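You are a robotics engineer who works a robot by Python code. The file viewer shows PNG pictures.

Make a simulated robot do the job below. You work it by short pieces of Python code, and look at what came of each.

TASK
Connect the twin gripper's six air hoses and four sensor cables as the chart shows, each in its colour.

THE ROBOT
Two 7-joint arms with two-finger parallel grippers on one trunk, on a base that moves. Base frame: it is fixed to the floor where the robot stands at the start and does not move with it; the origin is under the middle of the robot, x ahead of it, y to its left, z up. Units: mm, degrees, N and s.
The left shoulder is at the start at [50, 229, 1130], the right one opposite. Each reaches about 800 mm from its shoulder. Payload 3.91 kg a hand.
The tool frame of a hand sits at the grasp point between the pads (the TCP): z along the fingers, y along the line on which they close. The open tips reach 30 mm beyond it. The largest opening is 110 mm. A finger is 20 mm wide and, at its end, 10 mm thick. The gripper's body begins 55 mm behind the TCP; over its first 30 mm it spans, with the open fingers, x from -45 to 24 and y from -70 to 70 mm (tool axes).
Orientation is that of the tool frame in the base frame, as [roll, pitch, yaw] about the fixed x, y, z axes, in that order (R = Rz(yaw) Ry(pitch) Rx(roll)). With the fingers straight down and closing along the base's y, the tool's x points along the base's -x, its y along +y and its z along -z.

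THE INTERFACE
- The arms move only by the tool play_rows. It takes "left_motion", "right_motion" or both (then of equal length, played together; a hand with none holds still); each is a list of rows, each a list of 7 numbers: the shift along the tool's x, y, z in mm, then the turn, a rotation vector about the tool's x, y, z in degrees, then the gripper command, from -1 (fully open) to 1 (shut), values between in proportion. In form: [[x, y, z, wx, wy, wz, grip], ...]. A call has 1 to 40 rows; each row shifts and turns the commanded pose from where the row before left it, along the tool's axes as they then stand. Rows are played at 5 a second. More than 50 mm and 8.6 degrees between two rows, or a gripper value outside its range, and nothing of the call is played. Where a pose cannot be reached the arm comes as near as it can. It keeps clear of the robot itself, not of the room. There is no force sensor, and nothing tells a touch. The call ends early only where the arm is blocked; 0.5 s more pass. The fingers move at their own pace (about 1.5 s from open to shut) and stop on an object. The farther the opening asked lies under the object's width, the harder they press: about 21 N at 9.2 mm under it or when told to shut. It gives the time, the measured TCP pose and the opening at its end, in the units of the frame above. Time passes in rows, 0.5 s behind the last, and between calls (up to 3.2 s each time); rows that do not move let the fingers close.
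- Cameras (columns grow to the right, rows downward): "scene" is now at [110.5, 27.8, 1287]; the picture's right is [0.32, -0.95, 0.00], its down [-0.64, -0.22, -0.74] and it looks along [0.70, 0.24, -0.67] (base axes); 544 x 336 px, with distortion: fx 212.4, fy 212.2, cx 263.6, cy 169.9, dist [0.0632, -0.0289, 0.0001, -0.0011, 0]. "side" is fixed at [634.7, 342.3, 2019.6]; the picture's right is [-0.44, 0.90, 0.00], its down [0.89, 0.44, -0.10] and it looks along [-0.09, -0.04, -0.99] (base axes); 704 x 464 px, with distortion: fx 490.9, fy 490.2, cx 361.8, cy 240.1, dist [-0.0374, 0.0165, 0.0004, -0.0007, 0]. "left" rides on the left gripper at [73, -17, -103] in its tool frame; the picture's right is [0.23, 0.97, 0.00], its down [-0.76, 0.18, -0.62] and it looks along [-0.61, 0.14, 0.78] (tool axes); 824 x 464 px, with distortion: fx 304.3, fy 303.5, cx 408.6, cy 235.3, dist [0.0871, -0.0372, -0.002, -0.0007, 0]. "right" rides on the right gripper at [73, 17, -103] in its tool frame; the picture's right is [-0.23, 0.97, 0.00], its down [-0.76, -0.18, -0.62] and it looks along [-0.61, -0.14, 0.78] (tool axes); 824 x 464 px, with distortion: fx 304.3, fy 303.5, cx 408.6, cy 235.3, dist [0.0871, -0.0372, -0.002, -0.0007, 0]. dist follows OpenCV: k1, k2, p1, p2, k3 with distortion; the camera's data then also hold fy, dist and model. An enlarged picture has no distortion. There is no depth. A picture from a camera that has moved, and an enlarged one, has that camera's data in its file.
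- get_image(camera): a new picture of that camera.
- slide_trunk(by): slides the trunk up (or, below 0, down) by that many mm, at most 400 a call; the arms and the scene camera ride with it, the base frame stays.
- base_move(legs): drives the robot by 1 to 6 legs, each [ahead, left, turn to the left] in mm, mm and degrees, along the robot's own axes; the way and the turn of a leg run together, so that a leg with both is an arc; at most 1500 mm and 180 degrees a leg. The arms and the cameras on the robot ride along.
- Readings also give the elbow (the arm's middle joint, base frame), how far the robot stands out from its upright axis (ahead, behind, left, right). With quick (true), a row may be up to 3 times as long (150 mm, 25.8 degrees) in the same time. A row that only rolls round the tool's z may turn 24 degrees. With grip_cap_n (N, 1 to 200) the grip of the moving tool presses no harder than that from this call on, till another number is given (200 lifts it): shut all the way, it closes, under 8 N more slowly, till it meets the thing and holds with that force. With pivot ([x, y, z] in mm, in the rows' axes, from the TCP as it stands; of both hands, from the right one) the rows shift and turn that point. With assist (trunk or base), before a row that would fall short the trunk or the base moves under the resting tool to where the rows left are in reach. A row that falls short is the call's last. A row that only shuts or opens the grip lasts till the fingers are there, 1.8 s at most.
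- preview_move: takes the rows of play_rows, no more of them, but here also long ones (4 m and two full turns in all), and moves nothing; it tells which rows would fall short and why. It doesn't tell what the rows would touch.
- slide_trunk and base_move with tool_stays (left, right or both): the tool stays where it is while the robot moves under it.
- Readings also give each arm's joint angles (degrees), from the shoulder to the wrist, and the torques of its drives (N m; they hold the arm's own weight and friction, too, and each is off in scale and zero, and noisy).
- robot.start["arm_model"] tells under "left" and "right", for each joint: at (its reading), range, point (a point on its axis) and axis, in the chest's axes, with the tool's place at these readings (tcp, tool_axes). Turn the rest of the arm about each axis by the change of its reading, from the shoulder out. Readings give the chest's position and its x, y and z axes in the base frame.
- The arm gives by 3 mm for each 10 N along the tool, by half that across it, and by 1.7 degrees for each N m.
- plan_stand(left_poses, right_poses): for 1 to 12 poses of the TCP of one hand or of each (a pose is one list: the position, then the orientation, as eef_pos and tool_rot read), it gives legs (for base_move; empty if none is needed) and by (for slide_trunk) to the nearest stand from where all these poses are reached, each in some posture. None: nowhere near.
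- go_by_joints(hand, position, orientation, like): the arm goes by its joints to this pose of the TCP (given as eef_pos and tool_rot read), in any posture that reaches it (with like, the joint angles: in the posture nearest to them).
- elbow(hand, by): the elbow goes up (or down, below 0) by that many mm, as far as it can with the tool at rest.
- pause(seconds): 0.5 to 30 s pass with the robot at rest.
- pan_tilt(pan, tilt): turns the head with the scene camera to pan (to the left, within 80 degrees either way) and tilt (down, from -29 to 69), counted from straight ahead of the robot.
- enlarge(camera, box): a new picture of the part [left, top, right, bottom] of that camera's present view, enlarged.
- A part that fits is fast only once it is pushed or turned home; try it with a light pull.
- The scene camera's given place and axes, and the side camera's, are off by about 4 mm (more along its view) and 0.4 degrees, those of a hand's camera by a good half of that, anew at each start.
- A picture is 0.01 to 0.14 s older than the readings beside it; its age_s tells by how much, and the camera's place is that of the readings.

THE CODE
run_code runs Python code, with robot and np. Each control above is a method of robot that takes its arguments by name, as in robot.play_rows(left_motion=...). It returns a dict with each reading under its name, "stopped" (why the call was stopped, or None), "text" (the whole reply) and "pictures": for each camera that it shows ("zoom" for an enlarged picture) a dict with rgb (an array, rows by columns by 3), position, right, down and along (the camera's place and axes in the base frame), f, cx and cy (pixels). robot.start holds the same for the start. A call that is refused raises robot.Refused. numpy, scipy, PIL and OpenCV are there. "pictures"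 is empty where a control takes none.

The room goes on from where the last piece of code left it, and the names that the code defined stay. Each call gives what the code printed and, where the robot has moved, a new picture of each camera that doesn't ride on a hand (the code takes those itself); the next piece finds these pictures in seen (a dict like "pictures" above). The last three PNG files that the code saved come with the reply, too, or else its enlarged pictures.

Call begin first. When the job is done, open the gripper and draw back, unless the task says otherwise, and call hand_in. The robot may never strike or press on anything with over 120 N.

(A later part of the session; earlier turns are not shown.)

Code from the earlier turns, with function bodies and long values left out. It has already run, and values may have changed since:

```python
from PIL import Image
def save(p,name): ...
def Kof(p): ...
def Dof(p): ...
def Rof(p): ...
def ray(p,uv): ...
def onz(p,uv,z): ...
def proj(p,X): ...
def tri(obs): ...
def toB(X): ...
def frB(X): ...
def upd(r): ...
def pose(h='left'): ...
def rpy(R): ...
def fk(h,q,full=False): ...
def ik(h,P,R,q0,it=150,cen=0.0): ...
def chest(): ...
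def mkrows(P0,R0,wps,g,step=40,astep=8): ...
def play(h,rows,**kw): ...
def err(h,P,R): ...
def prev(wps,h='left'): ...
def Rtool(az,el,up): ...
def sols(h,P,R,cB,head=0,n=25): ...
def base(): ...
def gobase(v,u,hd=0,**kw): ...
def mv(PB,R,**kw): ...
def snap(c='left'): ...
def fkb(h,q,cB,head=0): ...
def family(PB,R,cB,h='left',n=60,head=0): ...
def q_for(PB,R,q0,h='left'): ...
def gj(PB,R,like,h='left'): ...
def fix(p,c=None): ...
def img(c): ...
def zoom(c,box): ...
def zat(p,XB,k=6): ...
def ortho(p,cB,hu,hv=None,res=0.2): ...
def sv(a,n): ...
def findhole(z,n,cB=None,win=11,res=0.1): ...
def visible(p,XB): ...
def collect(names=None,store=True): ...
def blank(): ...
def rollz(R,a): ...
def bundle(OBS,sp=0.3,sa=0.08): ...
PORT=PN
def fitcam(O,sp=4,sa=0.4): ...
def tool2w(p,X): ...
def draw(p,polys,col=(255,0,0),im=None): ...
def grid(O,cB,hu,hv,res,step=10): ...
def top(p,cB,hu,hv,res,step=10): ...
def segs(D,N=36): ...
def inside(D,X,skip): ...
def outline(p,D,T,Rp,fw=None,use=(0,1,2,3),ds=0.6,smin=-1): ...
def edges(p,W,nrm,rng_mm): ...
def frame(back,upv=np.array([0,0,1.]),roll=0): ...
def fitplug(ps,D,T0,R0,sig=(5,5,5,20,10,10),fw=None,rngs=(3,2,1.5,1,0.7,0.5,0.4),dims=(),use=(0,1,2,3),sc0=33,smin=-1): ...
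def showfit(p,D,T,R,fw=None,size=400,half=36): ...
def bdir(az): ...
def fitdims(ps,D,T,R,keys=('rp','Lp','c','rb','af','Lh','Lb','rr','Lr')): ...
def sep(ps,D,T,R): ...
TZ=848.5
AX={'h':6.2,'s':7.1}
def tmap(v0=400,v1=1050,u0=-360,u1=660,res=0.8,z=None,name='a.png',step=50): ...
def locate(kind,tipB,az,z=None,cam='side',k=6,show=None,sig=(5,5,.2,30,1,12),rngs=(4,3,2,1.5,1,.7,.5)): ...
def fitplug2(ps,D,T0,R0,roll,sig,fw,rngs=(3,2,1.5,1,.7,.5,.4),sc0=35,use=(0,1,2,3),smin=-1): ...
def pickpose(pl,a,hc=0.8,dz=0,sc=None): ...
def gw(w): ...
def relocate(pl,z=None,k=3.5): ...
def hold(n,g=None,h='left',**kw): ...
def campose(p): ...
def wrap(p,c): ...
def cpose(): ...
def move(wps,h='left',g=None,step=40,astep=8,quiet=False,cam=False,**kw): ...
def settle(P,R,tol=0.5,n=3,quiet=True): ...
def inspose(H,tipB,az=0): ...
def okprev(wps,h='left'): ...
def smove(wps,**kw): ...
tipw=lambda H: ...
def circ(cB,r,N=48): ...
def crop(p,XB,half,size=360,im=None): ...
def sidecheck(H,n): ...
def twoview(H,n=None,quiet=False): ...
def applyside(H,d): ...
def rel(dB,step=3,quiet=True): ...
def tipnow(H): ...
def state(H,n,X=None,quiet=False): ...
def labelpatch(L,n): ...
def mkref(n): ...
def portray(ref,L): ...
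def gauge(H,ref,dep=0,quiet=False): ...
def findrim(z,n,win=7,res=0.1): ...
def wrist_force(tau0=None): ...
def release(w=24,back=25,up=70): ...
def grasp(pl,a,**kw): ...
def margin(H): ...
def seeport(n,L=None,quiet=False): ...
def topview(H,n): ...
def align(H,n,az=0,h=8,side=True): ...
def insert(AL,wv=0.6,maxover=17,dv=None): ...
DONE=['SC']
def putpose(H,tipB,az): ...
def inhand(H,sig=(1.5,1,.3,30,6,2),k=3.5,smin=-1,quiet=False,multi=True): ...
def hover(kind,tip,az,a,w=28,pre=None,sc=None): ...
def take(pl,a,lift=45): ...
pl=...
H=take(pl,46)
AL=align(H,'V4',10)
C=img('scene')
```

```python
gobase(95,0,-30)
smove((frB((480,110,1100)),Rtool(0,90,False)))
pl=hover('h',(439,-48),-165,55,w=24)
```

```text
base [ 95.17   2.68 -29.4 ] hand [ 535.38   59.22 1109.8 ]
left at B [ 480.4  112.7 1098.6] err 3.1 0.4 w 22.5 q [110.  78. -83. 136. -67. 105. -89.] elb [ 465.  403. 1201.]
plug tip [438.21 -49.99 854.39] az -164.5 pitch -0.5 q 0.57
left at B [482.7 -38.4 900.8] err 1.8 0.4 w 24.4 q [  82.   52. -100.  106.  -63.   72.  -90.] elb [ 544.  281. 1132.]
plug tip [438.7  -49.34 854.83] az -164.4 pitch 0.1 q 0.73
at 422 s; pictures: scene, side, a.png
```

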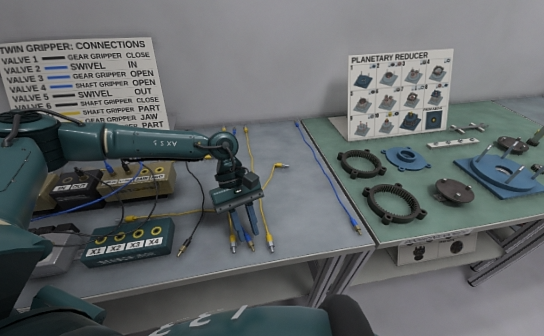

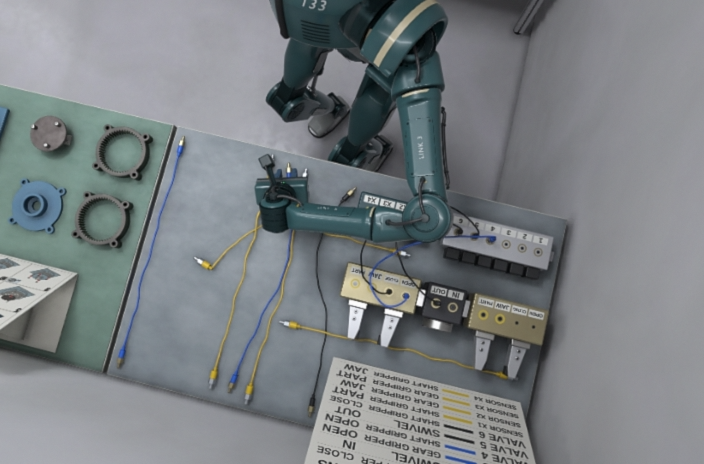

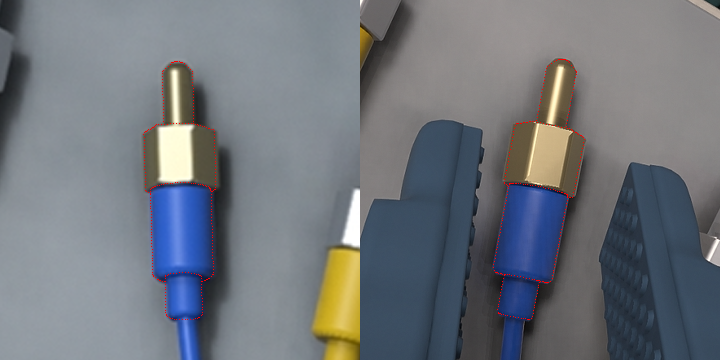

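```python
H=take(pl,55)
smove([(frB((470,-60,1050)),Rtool(180,60,True)),(frB((470,-60,1230)),Rtool(180,70,True))],step=12)
S=img('side');save(zat(S,(780,-50,855),3),'c.png')
P,R=putpose(H,(445,45,TZ+6.2+1.5),-168);smove([(P+[0,0,200],R),(P+[0,0,25],R)],step=15)
tmap(400,1050,-250,200,0.9,name='b.png')
```

```text
plug tip [438.04 -47.96 854.96] az -164.5 pitch 0.1 q 0.70
down [ 0.44 -0.41  2.69] [ 0.22 -0.33  1.82]
plug tip [437.66 -47.05 854.88] az -164.7 pitch 0.1 q 0.71
width 11.1 in hand tip [24.22  0.15 48.79] axis [0.82 0.   0.57] corner margin 4.1
in hand: change [  0.21  -0.16   0.01 -17.86   1.    -0.1 ] q 0.83 tip [24.39  0.05 48.15] axis [0.83 0.   0.56] w 11.0
left at B [ 472.5  -58.4 1231.3] err 3.3 0.3 w 11.0 q [118.  38. -83.  95. -43. 109. -80.] elb [ 534.  218. 1290.]
left at B [489.7  54.4 908.5] err 1.6 0.4 w 11.0 q [  80.   67.  -99.  112.  -66.   79. -100.] elb [ 509.  350. 1144.]
at 440 s; pictures: scene, side, a.png, c.png, b.png
```

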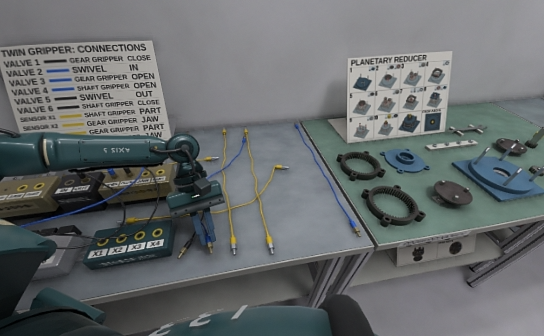

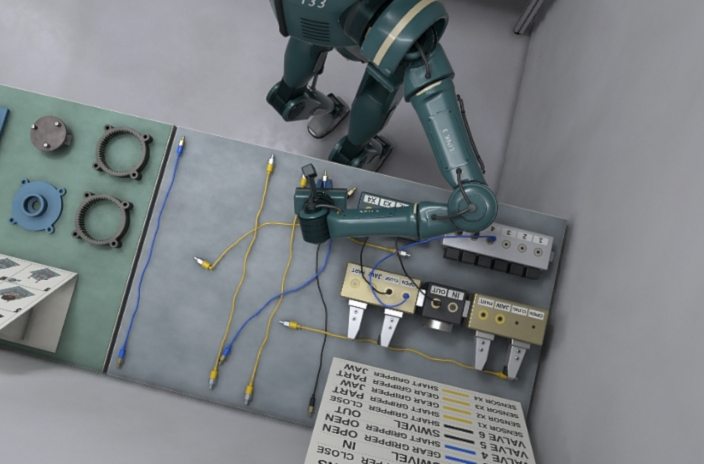

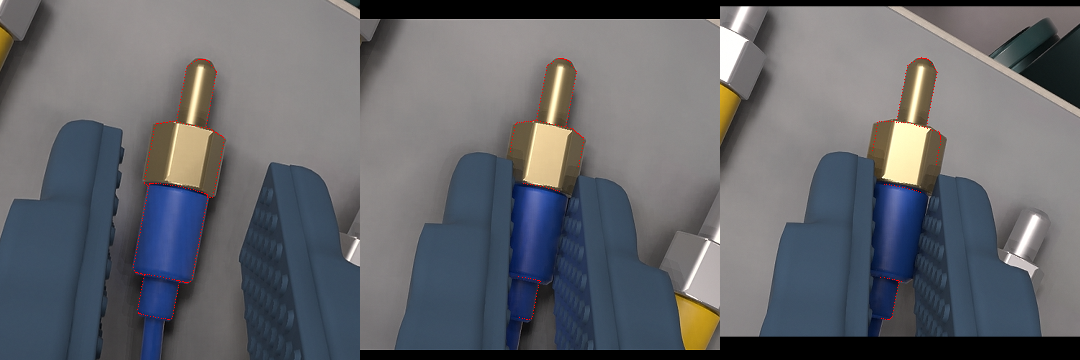

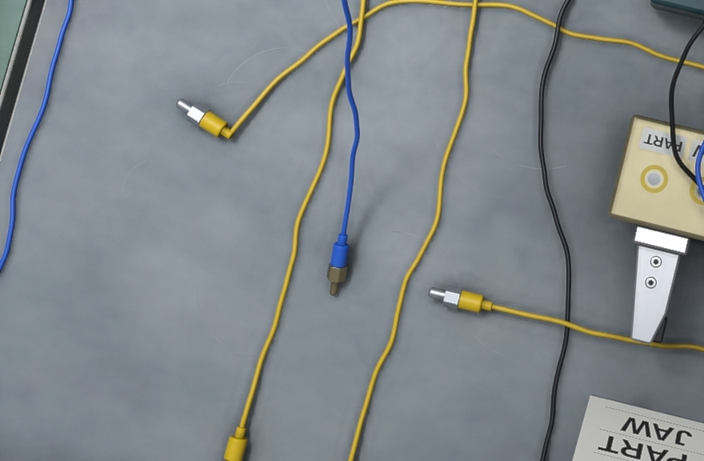

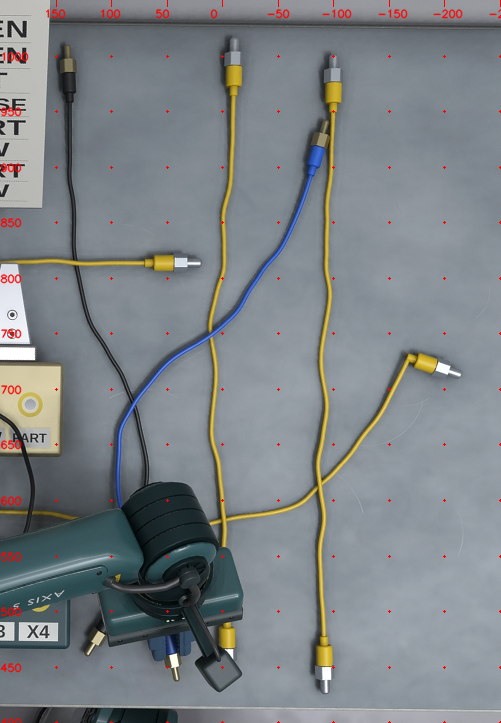

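```python
P,R=pose()
smove([(P+[0,0,100],R),(frB((490,-20,1150)),Rtool(180,65,True)),(frB((490,-40,1300)),Rtool(170,80,True))],step=12)
S=img('side');save(zat(S,(740,-50,855),3),'c.png')
```

```text
left at B [ 490.6  -37.1 1298.7] err 3.3 0.5 w 11.0 q [136.  36. -95.  87. -42. 114. -98.] elb [ 493.  228. 1359.]
at 448 s; pictures: scene, side, c.png
```

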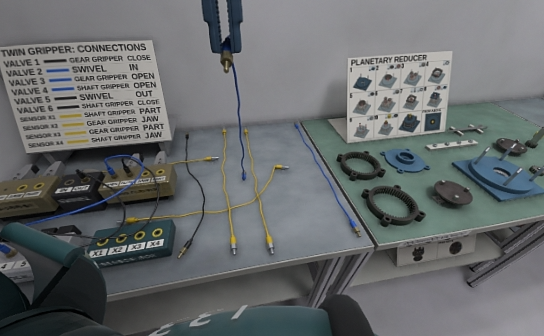

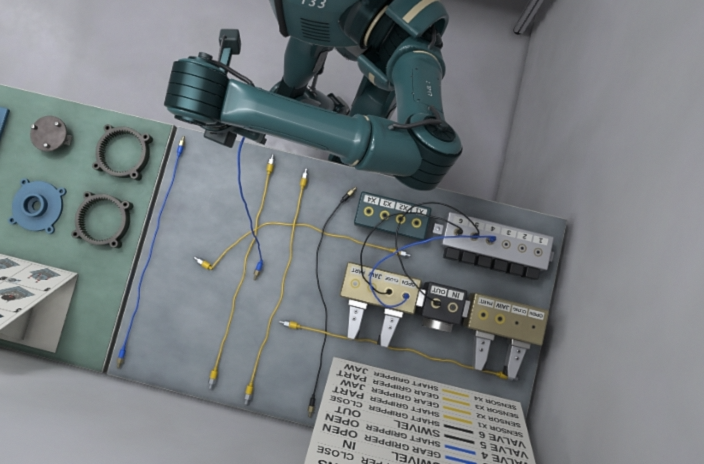

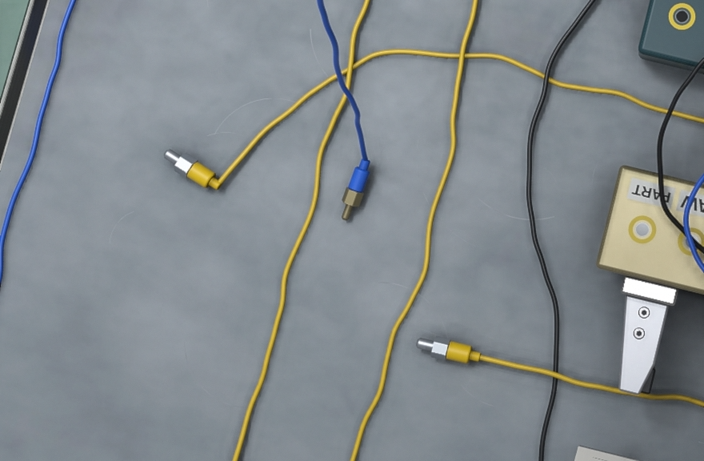

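```python
P,R=putpose(H,(447,55,TZ+6.2+1.5),150)
smove([(frB((480,-200,1170)),Rtool(150,75,True)),(frB((460,-230,1020)),Rtool(130,65,True)),(frB((470,-80,950)),Rtool(135,58,True)),(P+[0,0,30],R)],step=12)
tmap(400,900,-300,200,0.8,name='b.png')
```

```text
left at B [487.9  30.  911.6] err 1.8 0.2 w 11.0 q [  98.   46. -120.  106.  -63.   85. -129.] elb [ 554.  252. 1193.]
at 460 s; pictures: scene, side, b.png
```

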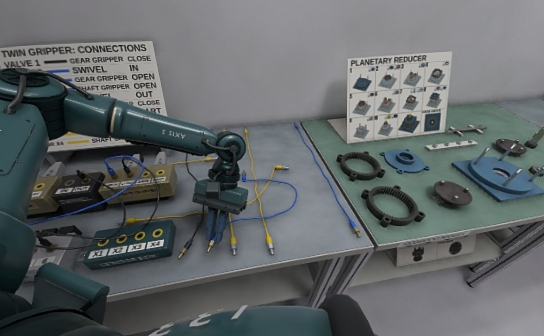

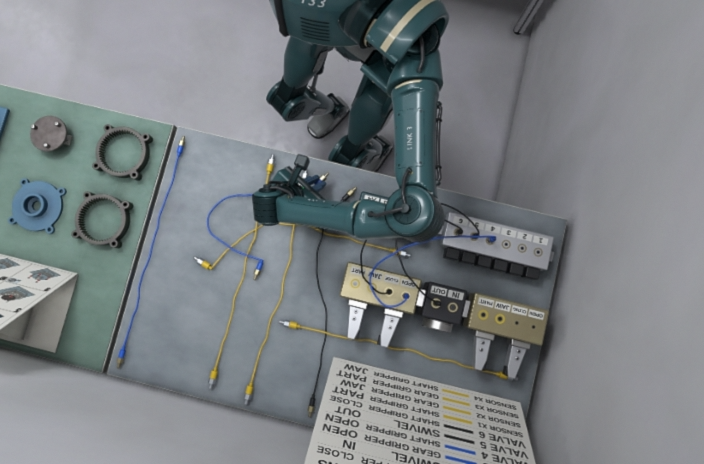

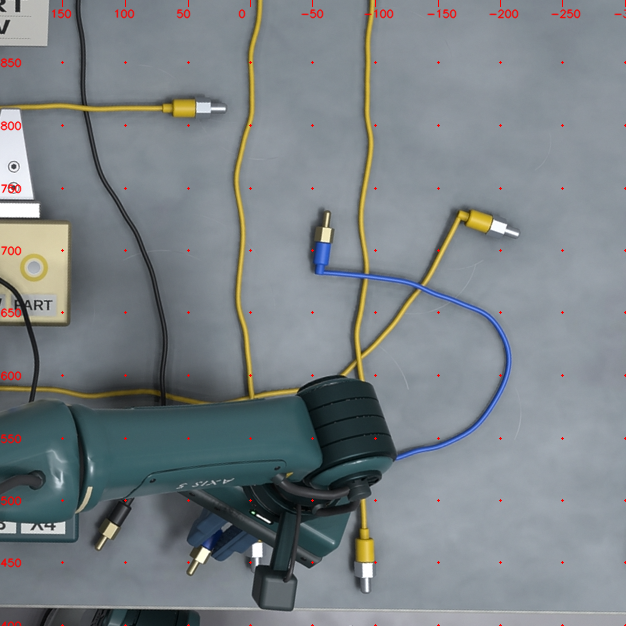

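```python
def put(H,tipB,az,w=24,up=90):
    P,R=putpose(H,(tipB[0],tipB[1],TZ+AX[H['kind']]+1.0),az);move((P+[0,0,10],R),step=10,quiet=True);move((P,R),step=4,cam=True)
    hold(1,g=gw(w));hold(1);move((P+[0,0,up],R),step=15,quiet=True)
put(H,(447,62),150)
smove([(frB((480,50,1100)),Rtool(180,85,True)),(frB((480,100,1120)),Rtool(-90,85,True))])
pl=hover('h',(732,-62),-8,38,w=26,pre=[(frB((620,-20,1080)),Rtool(-20,65,True))])
```

```text
left at B [486.8  38.1 882.2] err 1.0 0.5 w 11.0 q [  95.   46. -121.  105.  -65.   83. -130.] elb [ 551.  251. 1177.]
left at B [ 481.8   98.2 1117.7] err 3.4 0.3 w 24.2 q [ 140.   77. -111.  134.  -62.   97.   -2.] elb [ 453.  404. 1235.]
plug tip [732.28 -61.72 854.49] az -7.8 pitch -0.4 q 0.71
left at B [680.4 -55.1 897.2] err 1.7 0.1 w 25.9 q [  97.   38. -131.  109. -153.   71.  121.] elb [ 560.  206. 1192.]
plug tip [733.13 -58.74 854.83] az -7.7 pitch 0.2 q 0.68
at 473 s; pictures: scene, side, a.png
```

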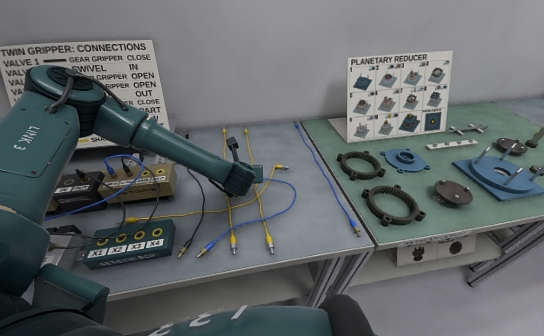

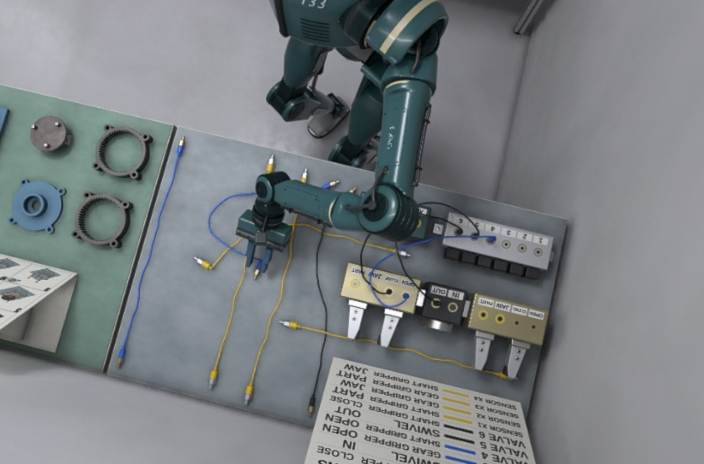

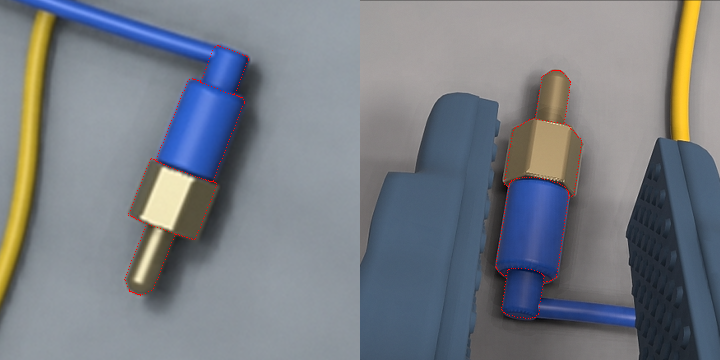

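```python
H=take(pl,38);Image.open('a.png').save('c.png')
smove([(frB((660,-50,1060)),Rtool(-30,65,True)),(frB((640,-30,1120)),Rtool(-100,90,True)),inspose(H,(690,20,1090),10)],step=20)
gobase(60,-70,0)
smove([inspose(H,(650,330,1050),5),inspose(H,PORT['IN']+[-10,-5,60],5),inspose(H,PORT['IN']+[0,0,25],5)],step=15)
AL=align(H,'IN',5)
tmap(400,800,-100,500,0.8,name='b.png')
```

```text
plug tip [734.7  -59.44 855.07] az -7.7 pitch 0.3 q 0.72
down [-0.44 -0.67  1.94] [-0.7  -1.92  1.37]
plug tip [734.39 -59.53 854.97] az -7.4 pitch 0.2 q 0.88
width 11.1 in hand tip [14.44  0.07 54.27] axis [0.61 0.   0.79] corner margin 4.5
in hand: change [ 0.02  0.11  0.   -2.71  0.37  0.21] q 0.89 tip [14.61  0.04 54.11] axis [0.62 0.   0.79] w 11.1
left at B [ 669.    14.6 1143.3] err 2.4 0.4 w 11.1 q [ 131.   50. -118.  112. -103.   90.  -84.] elb [ 509.  294. 1302.]
base [ 62.55 -67.5   -0.7 ] hand [ 556.25  217.47 1142.1 ]
left at B [ 668.4  395.5 1006.3] err 2.0 0.4 w 11.1 q [ 109.   64. -121.   79.  -95.   43. -154.] elb [ 261.  432. 1212.]
in hand: change [-0.05 -0.02 -0.    0.47  0.22  0.31] q 0.85 tip [14.74 -0.16 54.07] axis [ 0.62 -0.01  0.78] w 11.1
port IN seen off by [-0.42  0.21 -0.55] score 0.81
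tip rel (hand cam) [-1.61 -0.58  6.59] margin 4.5
top view: tip rel [-1.81 -0.96  6.03] vs kinematics [ 0.22 -0.59 -0.  ] q 0.32
at 493 s; pictures: scene, side, c.png, a.png, b.png
```

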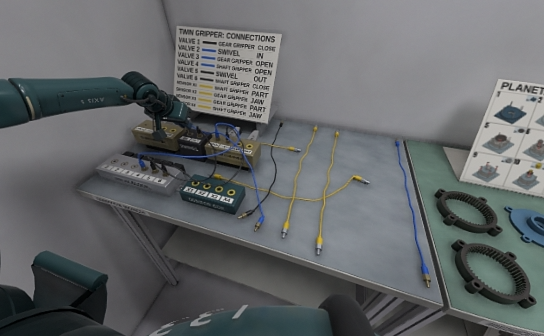

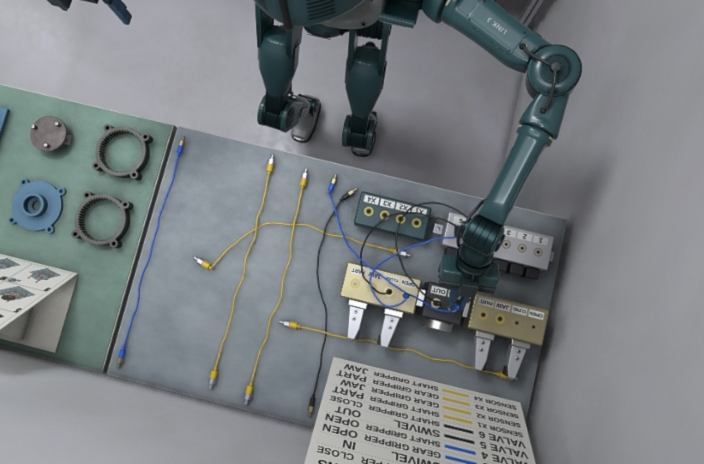

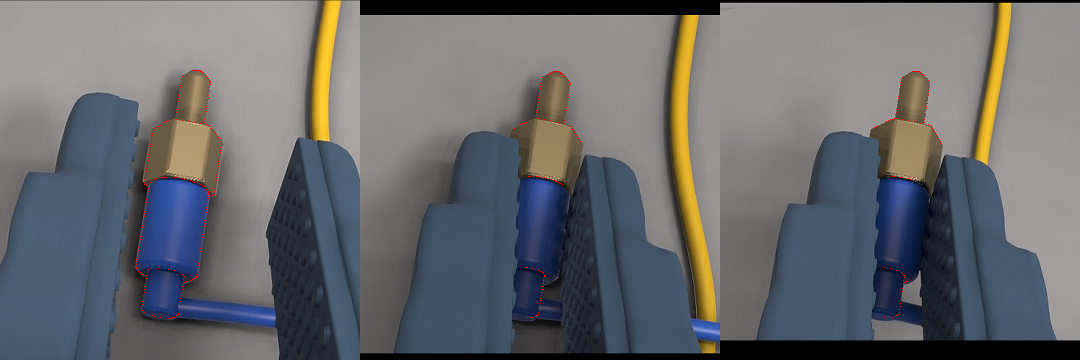

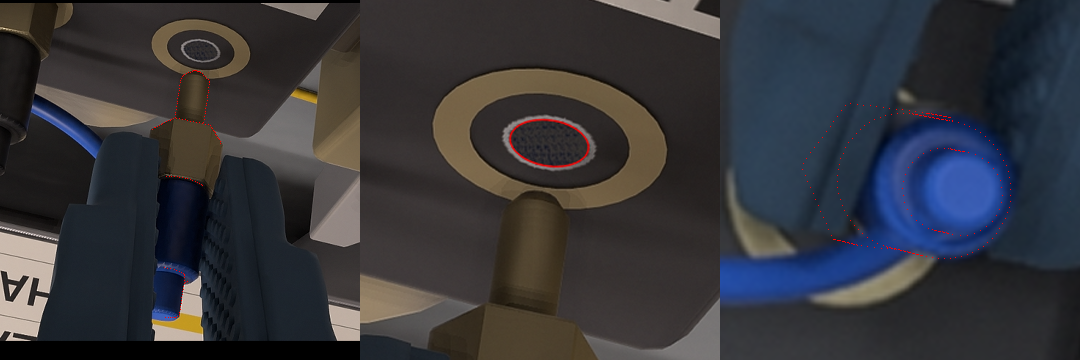

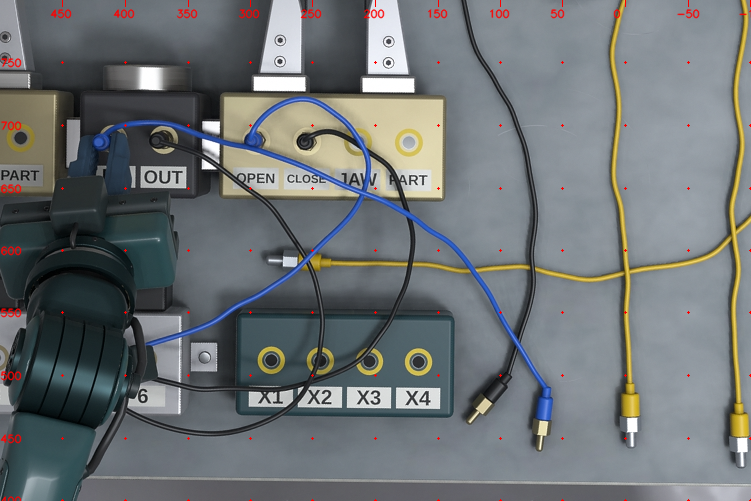

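```python
if insert(AL):
    release(w=22);DONE.append('IN');Image.open('a.png').save('c.png')
    smove([(frB((540,320,1110)),Rtool(0,70,False)),(frB((430,200,1110)),Rtool(0,85,False))])
    gobase(95,30,-30)
    smove((frB((480,180,1110)),Rtool(0,90,False)))
    pl=hover('h',(440,68),174,48,w=22)
```

```text
depth -4.3 hole-axis [ 0.06 -0.31 -0.  ] match 0.99 tilt [0.17 0.01] slip [-0.02 -0.   -0.28 -0.08] q 0.83 w 11.1
cmd,depth,slip,pitch [(-0.3, 0.2, 0.1, 0.8), (3.7, 3.9, 0.3, 1.1), (7.7, 4.9, 0.3, 1.0), (10.7, 8.0, 0.3, 1.2), (13.7, 8.8, 0.3, 1.2), (16.7, 9.7, 0.3, 1.2), (19.7, 10.8, 0.3, 1.3), (22.7, 14.2, 0.5, 0.1)] tau [4.08, -2.78, 2.98, -0.16, 0.27, 0.35, 0.01]
depth 14.3 hole-axis [ 0.01 -0.07 -0.  ] match 0.96 tilt [ 0.39 -0.09] slip [ 0.47 -0.01  0.27 -0.2 ] q 0.81 w 11.0
pull tau [13.52, -2.21, 8.9, -2.14, -0.33, -0.68, -0.07]
SEATED IN
left at B [ 426.9  201.5 1109.3] err 3.5 0.6 w 22.1 q [ 133.   66. -113.  123.  -72.   92. -125.] elb [ 222.  434. 1264.]
base [ 91.76  26.5  -29.6 ] hand [ 544.97   88.91 1107.6 ]
left at B [ 478.7  178.1 1110.1] err 2.3 0.2 w 22.1 q [ 140.   86. -109.  136.  -65.  108.  -97.] elb [ 430.  456. 1195.]
plug tip [437.91  72.59 854.6 ] az 163.9 pitch -0.2 q 0.24
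left at B [485.4  58.3 898.7] err 1.5 0.2 w 22.1 q [  96.   47. -124.   99.  -53.   83. -127.] elb [ 551.  278. 1189.]
plug tip [438.01  75.91 854.68] az 158.6 pitch -0.0 q 0.50
at 513 s; pictures: scene, side, c.png, a.png
```

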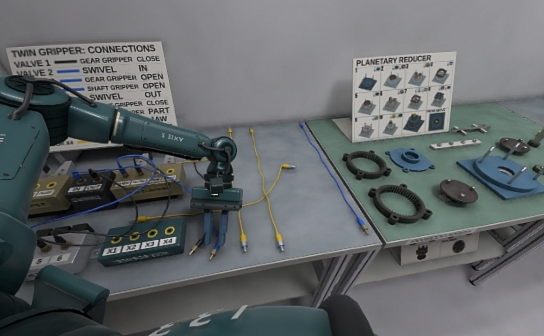

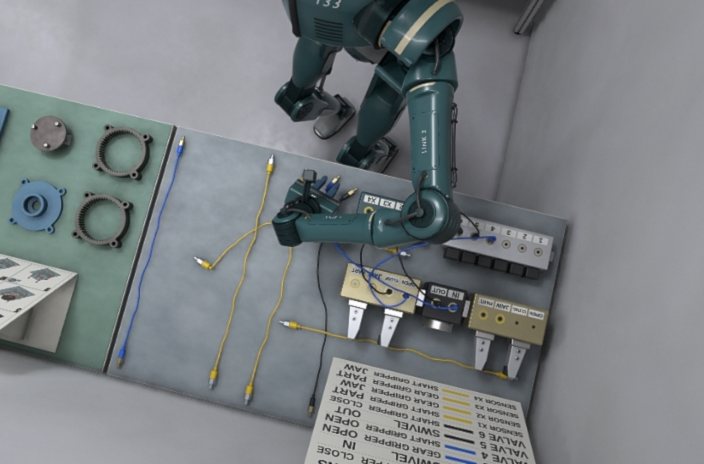

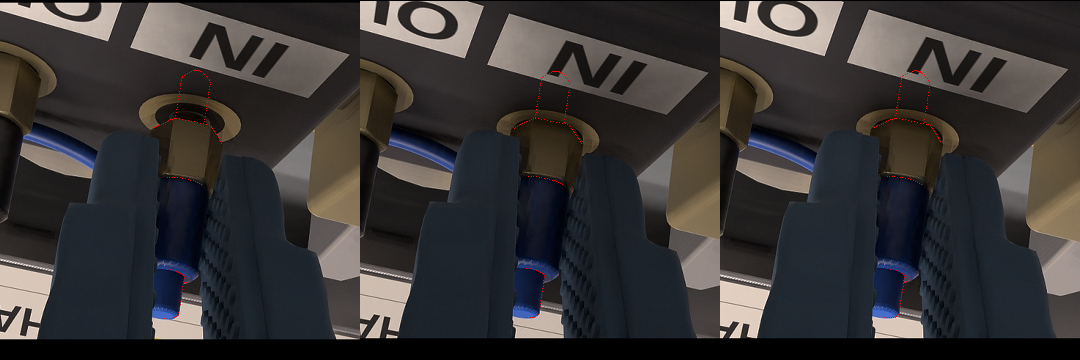

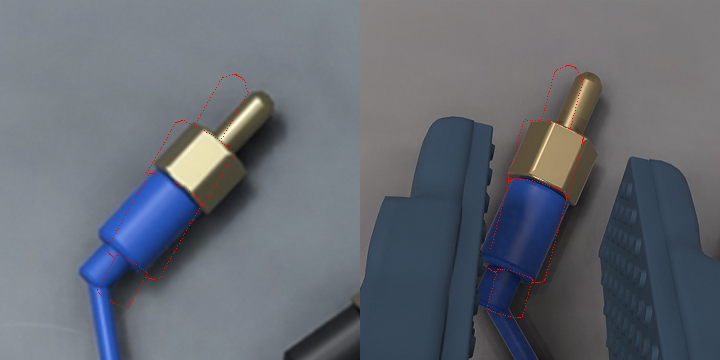

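```python
def locate_any(kind,tip,az,cam='side',spread=(0,-12,12,-24,24),**kw):
    import io,contextlib
    best=None;c=np.array(tip[:2],float)-26*np.array([np.cos(np.radians(az)),np.sin(np.radians(az))])
    for d in spread:
        t=c+26*np.array([np.cos(np.radians(az+d)),np.sin(np.radians(az+d))])
        with contextlib.redirect_stdout(io.StringIO()): p=locate(kind,t,az+d,cam=cam,**kw)
        if best is None or p['q']>best['q']: best=p
        if best['q']>0.55: break
    print('plug tip',toB(best['T']),'az %.1f q %.2f'%(best['az'],best['q']));return best
pl=locate_any('h',(440,80),150,cam='left',k=3.5,spread=(0,-6,6))
P,R=pickpose(pl,48,dz=20,sc=35.5);smove((P,R),step=8)
pl=relocate(pl);sv(pl['im'],'a.png')
```

```text
plug tip [439.94  80.12 854.94] az 150.1 q 0.74
left at B [485.   59.  900.1] err 4.1 0.2 w 22.1 q [  97.   41. -125.   99.  -56.   87. -135.] elb [ 557.  252. 1193.]
plug tip [440.58  80.37 854.84] az 150.1 pitch 0.2 q 0.83
at 514 s; pictures: scene, side, a.png
```

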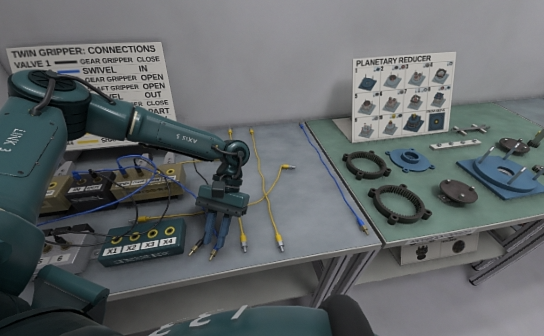

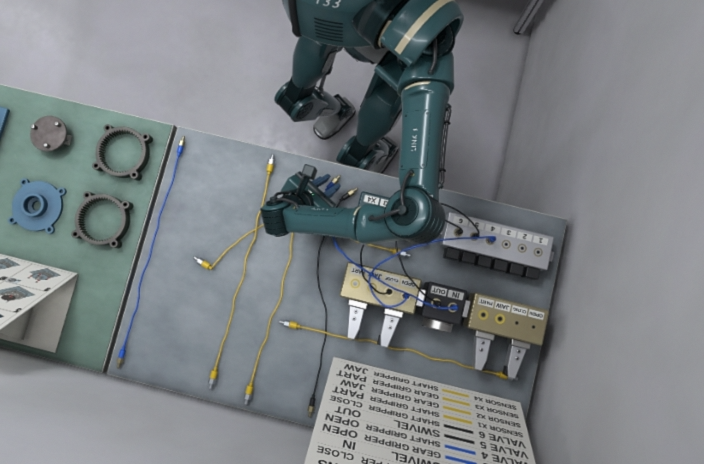

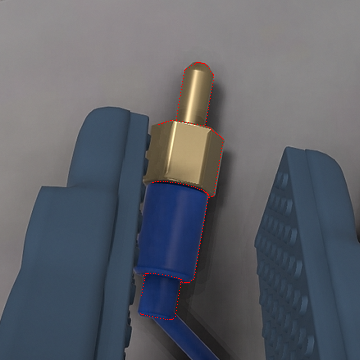

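```python
def gobase(v,u,hd=0,turn_first=False,**kw):
    b=base();d=np.array([v-b[0],u-b[1]]);a=np.radians(hd if turn_first else b[2])
    dl=np.array([np.cos(a)*d[0]+np.sin(a)*d[1],-np.sin(a)*d[0]+np.cos(a)*d[1]])
    legs=[[float(dl[0]),float(dl[1]),0]]
    if abs(hd-b[2])>1.5: legs.insert(0 if turn_first else 1,[0,0,float(hd-b[2])])
    r=upd(robot.base_move(legs=legs,**kw));print('base',base(),'hand',toB(pose()[0]));return r
H=take(pl,48);Image.open('a.png').save('c.png')
smove([(frB((540,110,1060)),Rtool(165,55,True)),(frB((630,140,1190)),Rtool(180,88,True))],step=15)
gobase(50,-30,0,turn_first=True)
smove([inspose(H,(520,440,1180),20),inspose(H,(500,520,1060),18),inspose(H,PORT['V2']+[0,0,60],15),inspose(H,PORT['V2']+[0,0,22],15)],step=15)
AL=align(H,'V2',15)
C=img('scene');save(zat(C,(600,350,950),2.5),'b.png')
```

```text
plug tip [439.24  80.46 855.02] az 149.8 pitch 0.2 q 0.72
down [0.9  0.83 3.23] [ 1.67 -0.74  1.63]
plug tip [439.06  80.39 854.95] az 149.4 pitch 0.2 q 0.74
width 11.3 in hand tip [20.04  0.32 51.5 ] axis [0.74 0.   0.67] corner margin 4.0
in hand: change [-0.03 -0.09 -0.01 -2.83  0.43 -0.03] q 0.79 tip [20.24  0.24 51.33] axis [0.75 0.01 0.66] w 11.3
left at B [ 631.2  141.  1190.3] err 1.6 0.3 w 11.3 q [ 138.   62. -115.   94.  -66.  108. -119.] elb [ 480.  380. 1284.]
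base [ 50.93 -29.3    0.4 ] hand [ 461.01  338.83 1191.1 ]
left at B [496.8 523.4 964. ] err 1.3 0.1 w 10.9 q [ 113.  100. -124.  107. -126.   37. -141.] elb [  63.  510. 1143.]
in hand: change [ 0.04  0.   -0.   -0.06  0.51  0.07] q 0.83 tip [20.41  0.2  51.07] axis [0.76 0.   0.66] w 10.9
port V2 seen off by [ 0.53 -0.34  0.8 ] score 0.71
tip rel (hand cam) [0.47 1.42 6.97] margin 4.0
top view: tip rel [-1.46  0.81  7.8 ] vs kinematics [-2.46 -0.27  0.02] q 0.44
at 533 s; pictures: scene, side, c.png, a.png, b.png
```

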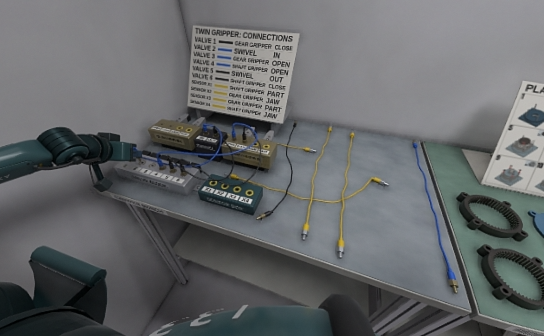

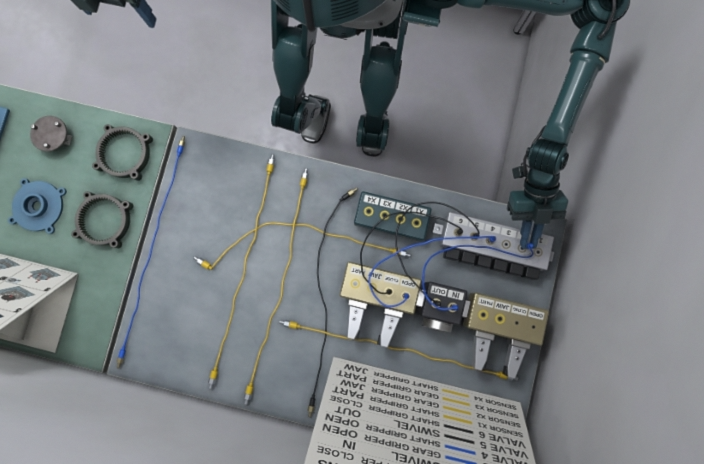

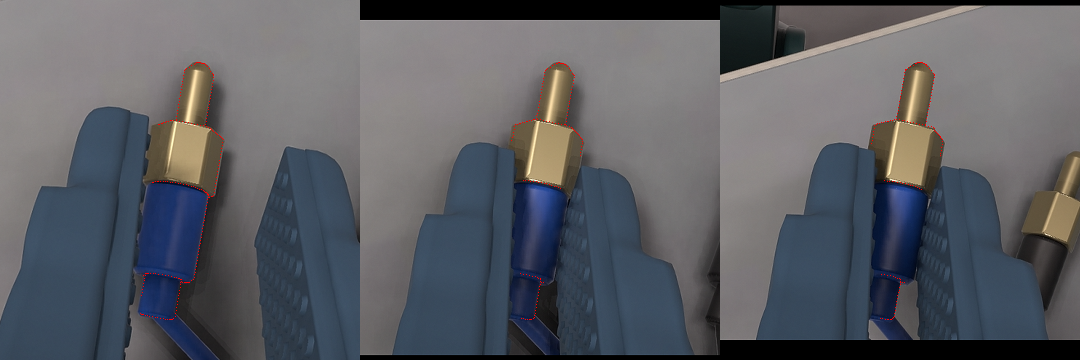

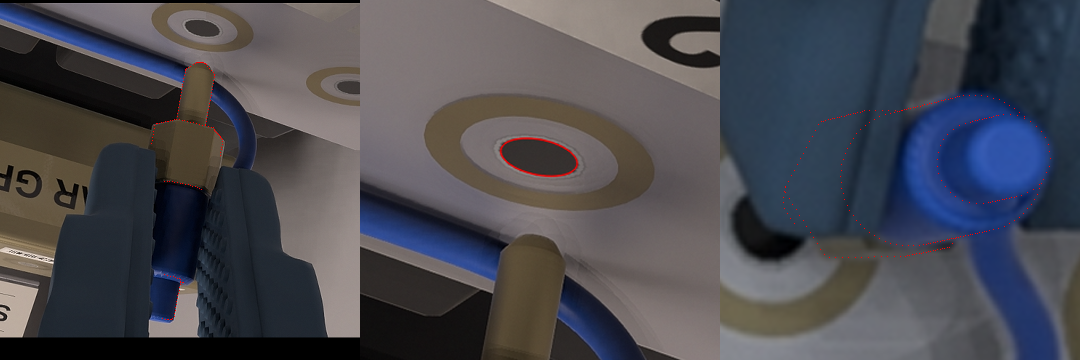

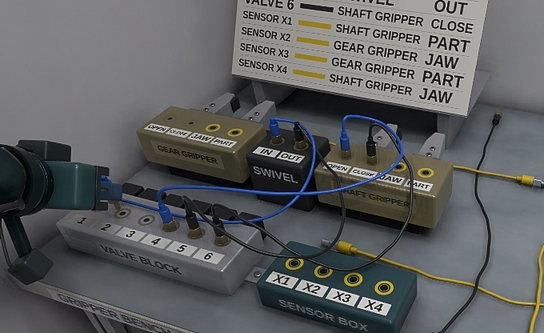

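```python
if insert(AL,wv=0.5):
    release(w=22);DONE.append('V2')
    smove([(frB((420,420,1090)),Rtool(15,60,False)),(frB((400,240,1110)),Rtool(10,80,False))])
    tmap(400,1050,-350,640,0.9,name='b.png')
```

```text
depth -4.3 hole-axis [ 0.14 -0.37  0.  ] match 0.94 tilt [-0.16  0.17] slip [-0.07 -0.02 -0.59 -0.1 ] q 0.85 w 10.9
cmd,depth,slip,pitch [(-0.3, -0.0, -0.0, 0.7), (3.7, 2.1, -0.0, 0.3), (7.7, 4.6, 0.1, -0.3), (10.7, 7.4, 0.1, -0.0), (13.7, 8.6, 0.2, 0.1), (16.7, 9.6, 0.2, 0.0), (19.7, 10.4, 0.1, 0.1), (22.7, 14.3, 0.2, 0.1)] tau [-0.64, -3.96, 2.15, 0.52, 0.4, 0.12, 0.03]
depth 14.2 hole-axis [ 0.11 -0.28 -0.  ] match 0.85 tilt [ 0.69 -0.05] slip [ 0.2   0.08  0.08 -0.29] q 0.89 w 10.9
pull tau [6.56, -3.92, 10.69, -0.42, -0.79, -0.95, -0.02]
SEATED V2
left at B [ 402.2  238.4 1107.8] err 3.5 0.4 w 22.3 q [ 114.   68.  -89.  128.  -77.  100. -109.] elb [ 221.  482. 1221.]
at 548 s; pictures: scene, side, a.png, b.png
```

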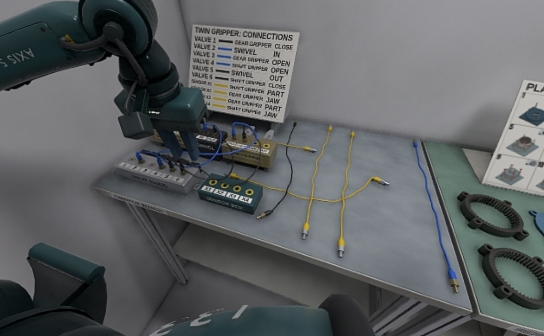

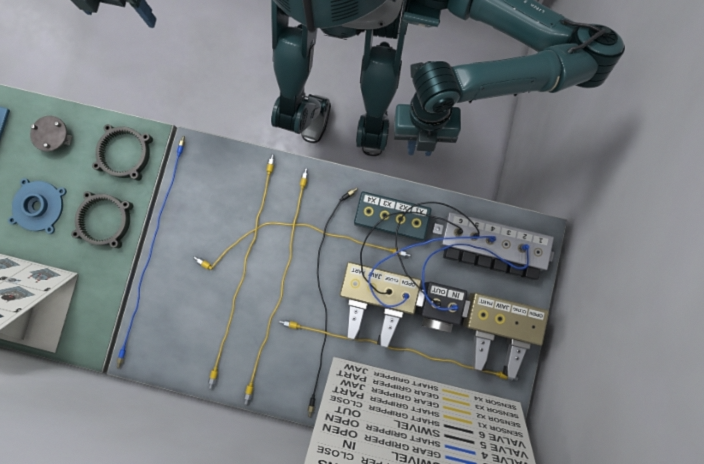

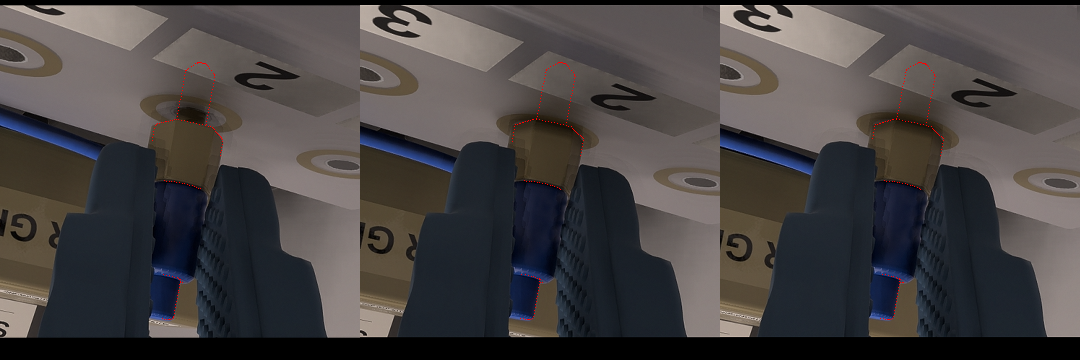

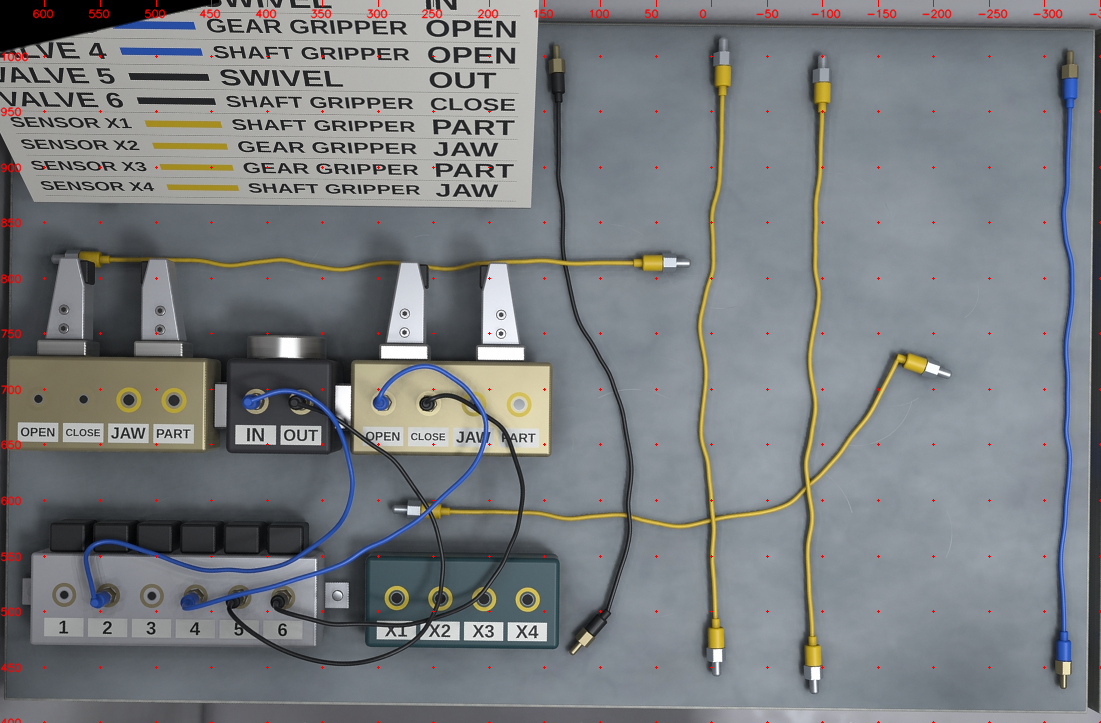

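```python
S=img('side');C=img('scene');X,e=tri([(S,(334.5,357.5)),(C,(283.5,125))]);print('chart corner',toB(X),e)
gobase(20,-60,0)
smove([(frB((430,230,1030)),Rtool(0,65,False))]);L1=img('left');Z1=zat(L1,(505,250,905),2);save(Z1,'a.png')
smove([(frB((425,230,945)),Rtool(0,52,False))],step=15);L2=img('left');Z2=zat(L2,(505,250,905),1.6);save(Z2,'b.png')
Z3=zat(img('side'),(505,250,905),6);save(Z3,'c.png')
```

```text
chart corner [857.96 166.11 903.81] [0.4487851716330334, 0.44878517163302123]
base [ 18.21 -54.66   0.3 ] hand [ 372.95  209.73 1110.3 ]
left at B [ 429.6  230.2 1030.5] err 0.7 0.1 w 22.3 q [ 102.   75.  -95.  131. -104.   79. -123.] elb [ 168.  470. 1183.]
left at B [425.7 227.5 943.1] err 3.3 0.2 w 22.3 q [  85.   78. -103.  138. -141.   63. -107.] elb [ 148.  472. 1159.]
at 552 s; pictures: scene, side, a.png, b.png, c.png
```

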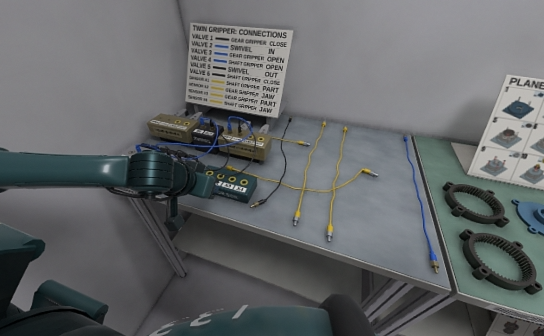

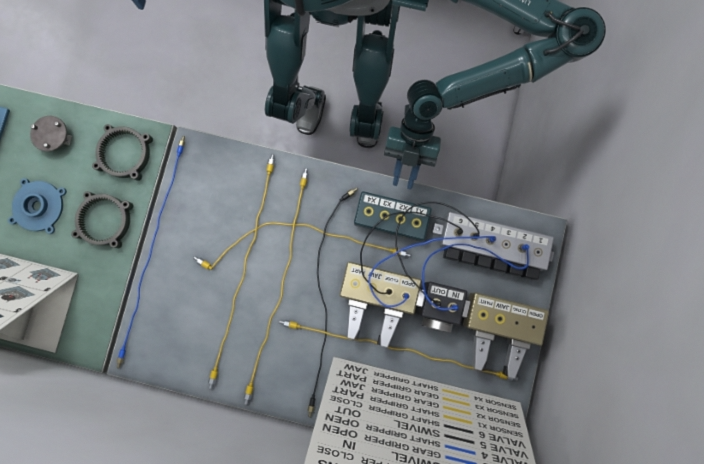

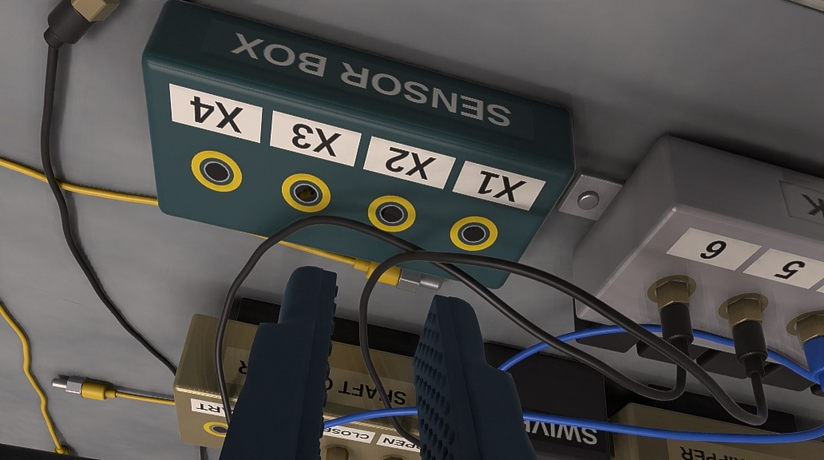

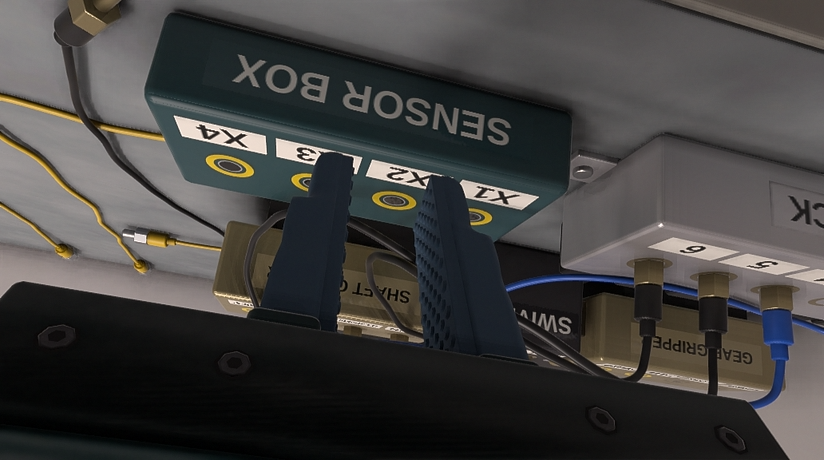

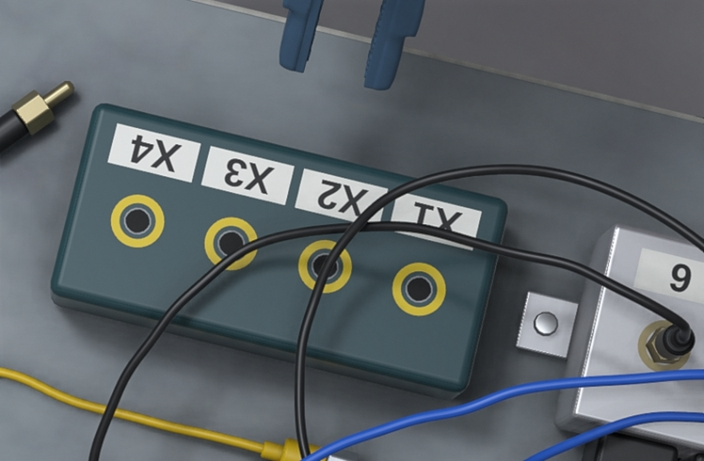

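```python
def curve3d(pa,ca,pb,cb):
    cb=np.array(cb,float);t=np.linspace(0,len(cb)-1,200);cc=np.c_[np.interp(t,range(len(cb)),cb[:,0]),np.interp(t,range(len(cb)),cb[:,1])]
    for uv in ca:
        r=[tri([(pa,uv),(pb,tuple(c))]) for c in cc];k=int(np.argmin([x[1][0] for x in r]));print(toB(r[k][0]).round(0),round(r[k][1][0],1))
print('V6');curve3d(Z1,[(230,290),(265,243),(310,219),(360,224),(410,248),(480,290),(560,345)],Z3,[(95,455),(125,375),(175,305),(215,268),(260,240),(310,229),(370,227),(430,230),(500,250),(580,268),(640,300)])
print('V5');curve3d(Z1,[(366,320),(372,280),(410,257),(470,258),(540,275),(620,320)],Z3,[(303,450),(301,370),(315,290),(345,240),(385,198),(440,176),(510,170),(600,185),(700,240)])
blank()
```

```text
V6
[610. 170. 878.] 0.8
[547. 189. 895.] 0.1
[522. 207. 898.] 0.0
[510. 228. 906.] 0.0
[505. 249. 918.] 0.1
[502. 278. 934.] 0.3
[506. 313. 949.] 0.1
V5
[541. 239. 930.] 0.0
[560. 242. 892.] 0.1
[506. 249. 921.] 0.1
[486. 268. 934.] 0.1
[478. 291. 943.] 0.2
[476. 320. 956.] 0.1
at 552 s; pictures: z.png
```

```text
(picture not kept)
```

```python
def tipat(PB,R): return frB(PB)-R@np.array([0,0,30.]),R
Rv=Rtool(0,100,False)
smove([(frB((430,230,1000)),Rtool(0,60,False)),tipat((455,232,960),Rv),tipat((462,232,894),Rv)],g=gw(14),step=15)
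move([tipat((520,232,894),Rv),tipat((575,228,894),Rv),tipat((592,222,878),Rv)],step=6)
C=img('scene');save(zat(C,(560,240,900),5),'a.png');save(img('left'),'b.png')
```

```text
left at B [468.3 233.6 924.7] err 2.3 0.3 w 14.2 q [  91.   54. -102.   95.  -83.   86. -140.] elb [ 268.  413. 1171.]
left at B [595.5 221.5 905.8] err 2.5 0.3 w 14.2 q [  86.   30. -100.   51.  -82.   89. -159.] elb [ 346.  308. 1147.]
at 561 s; pictures: scene, side, a.png, b.png
```

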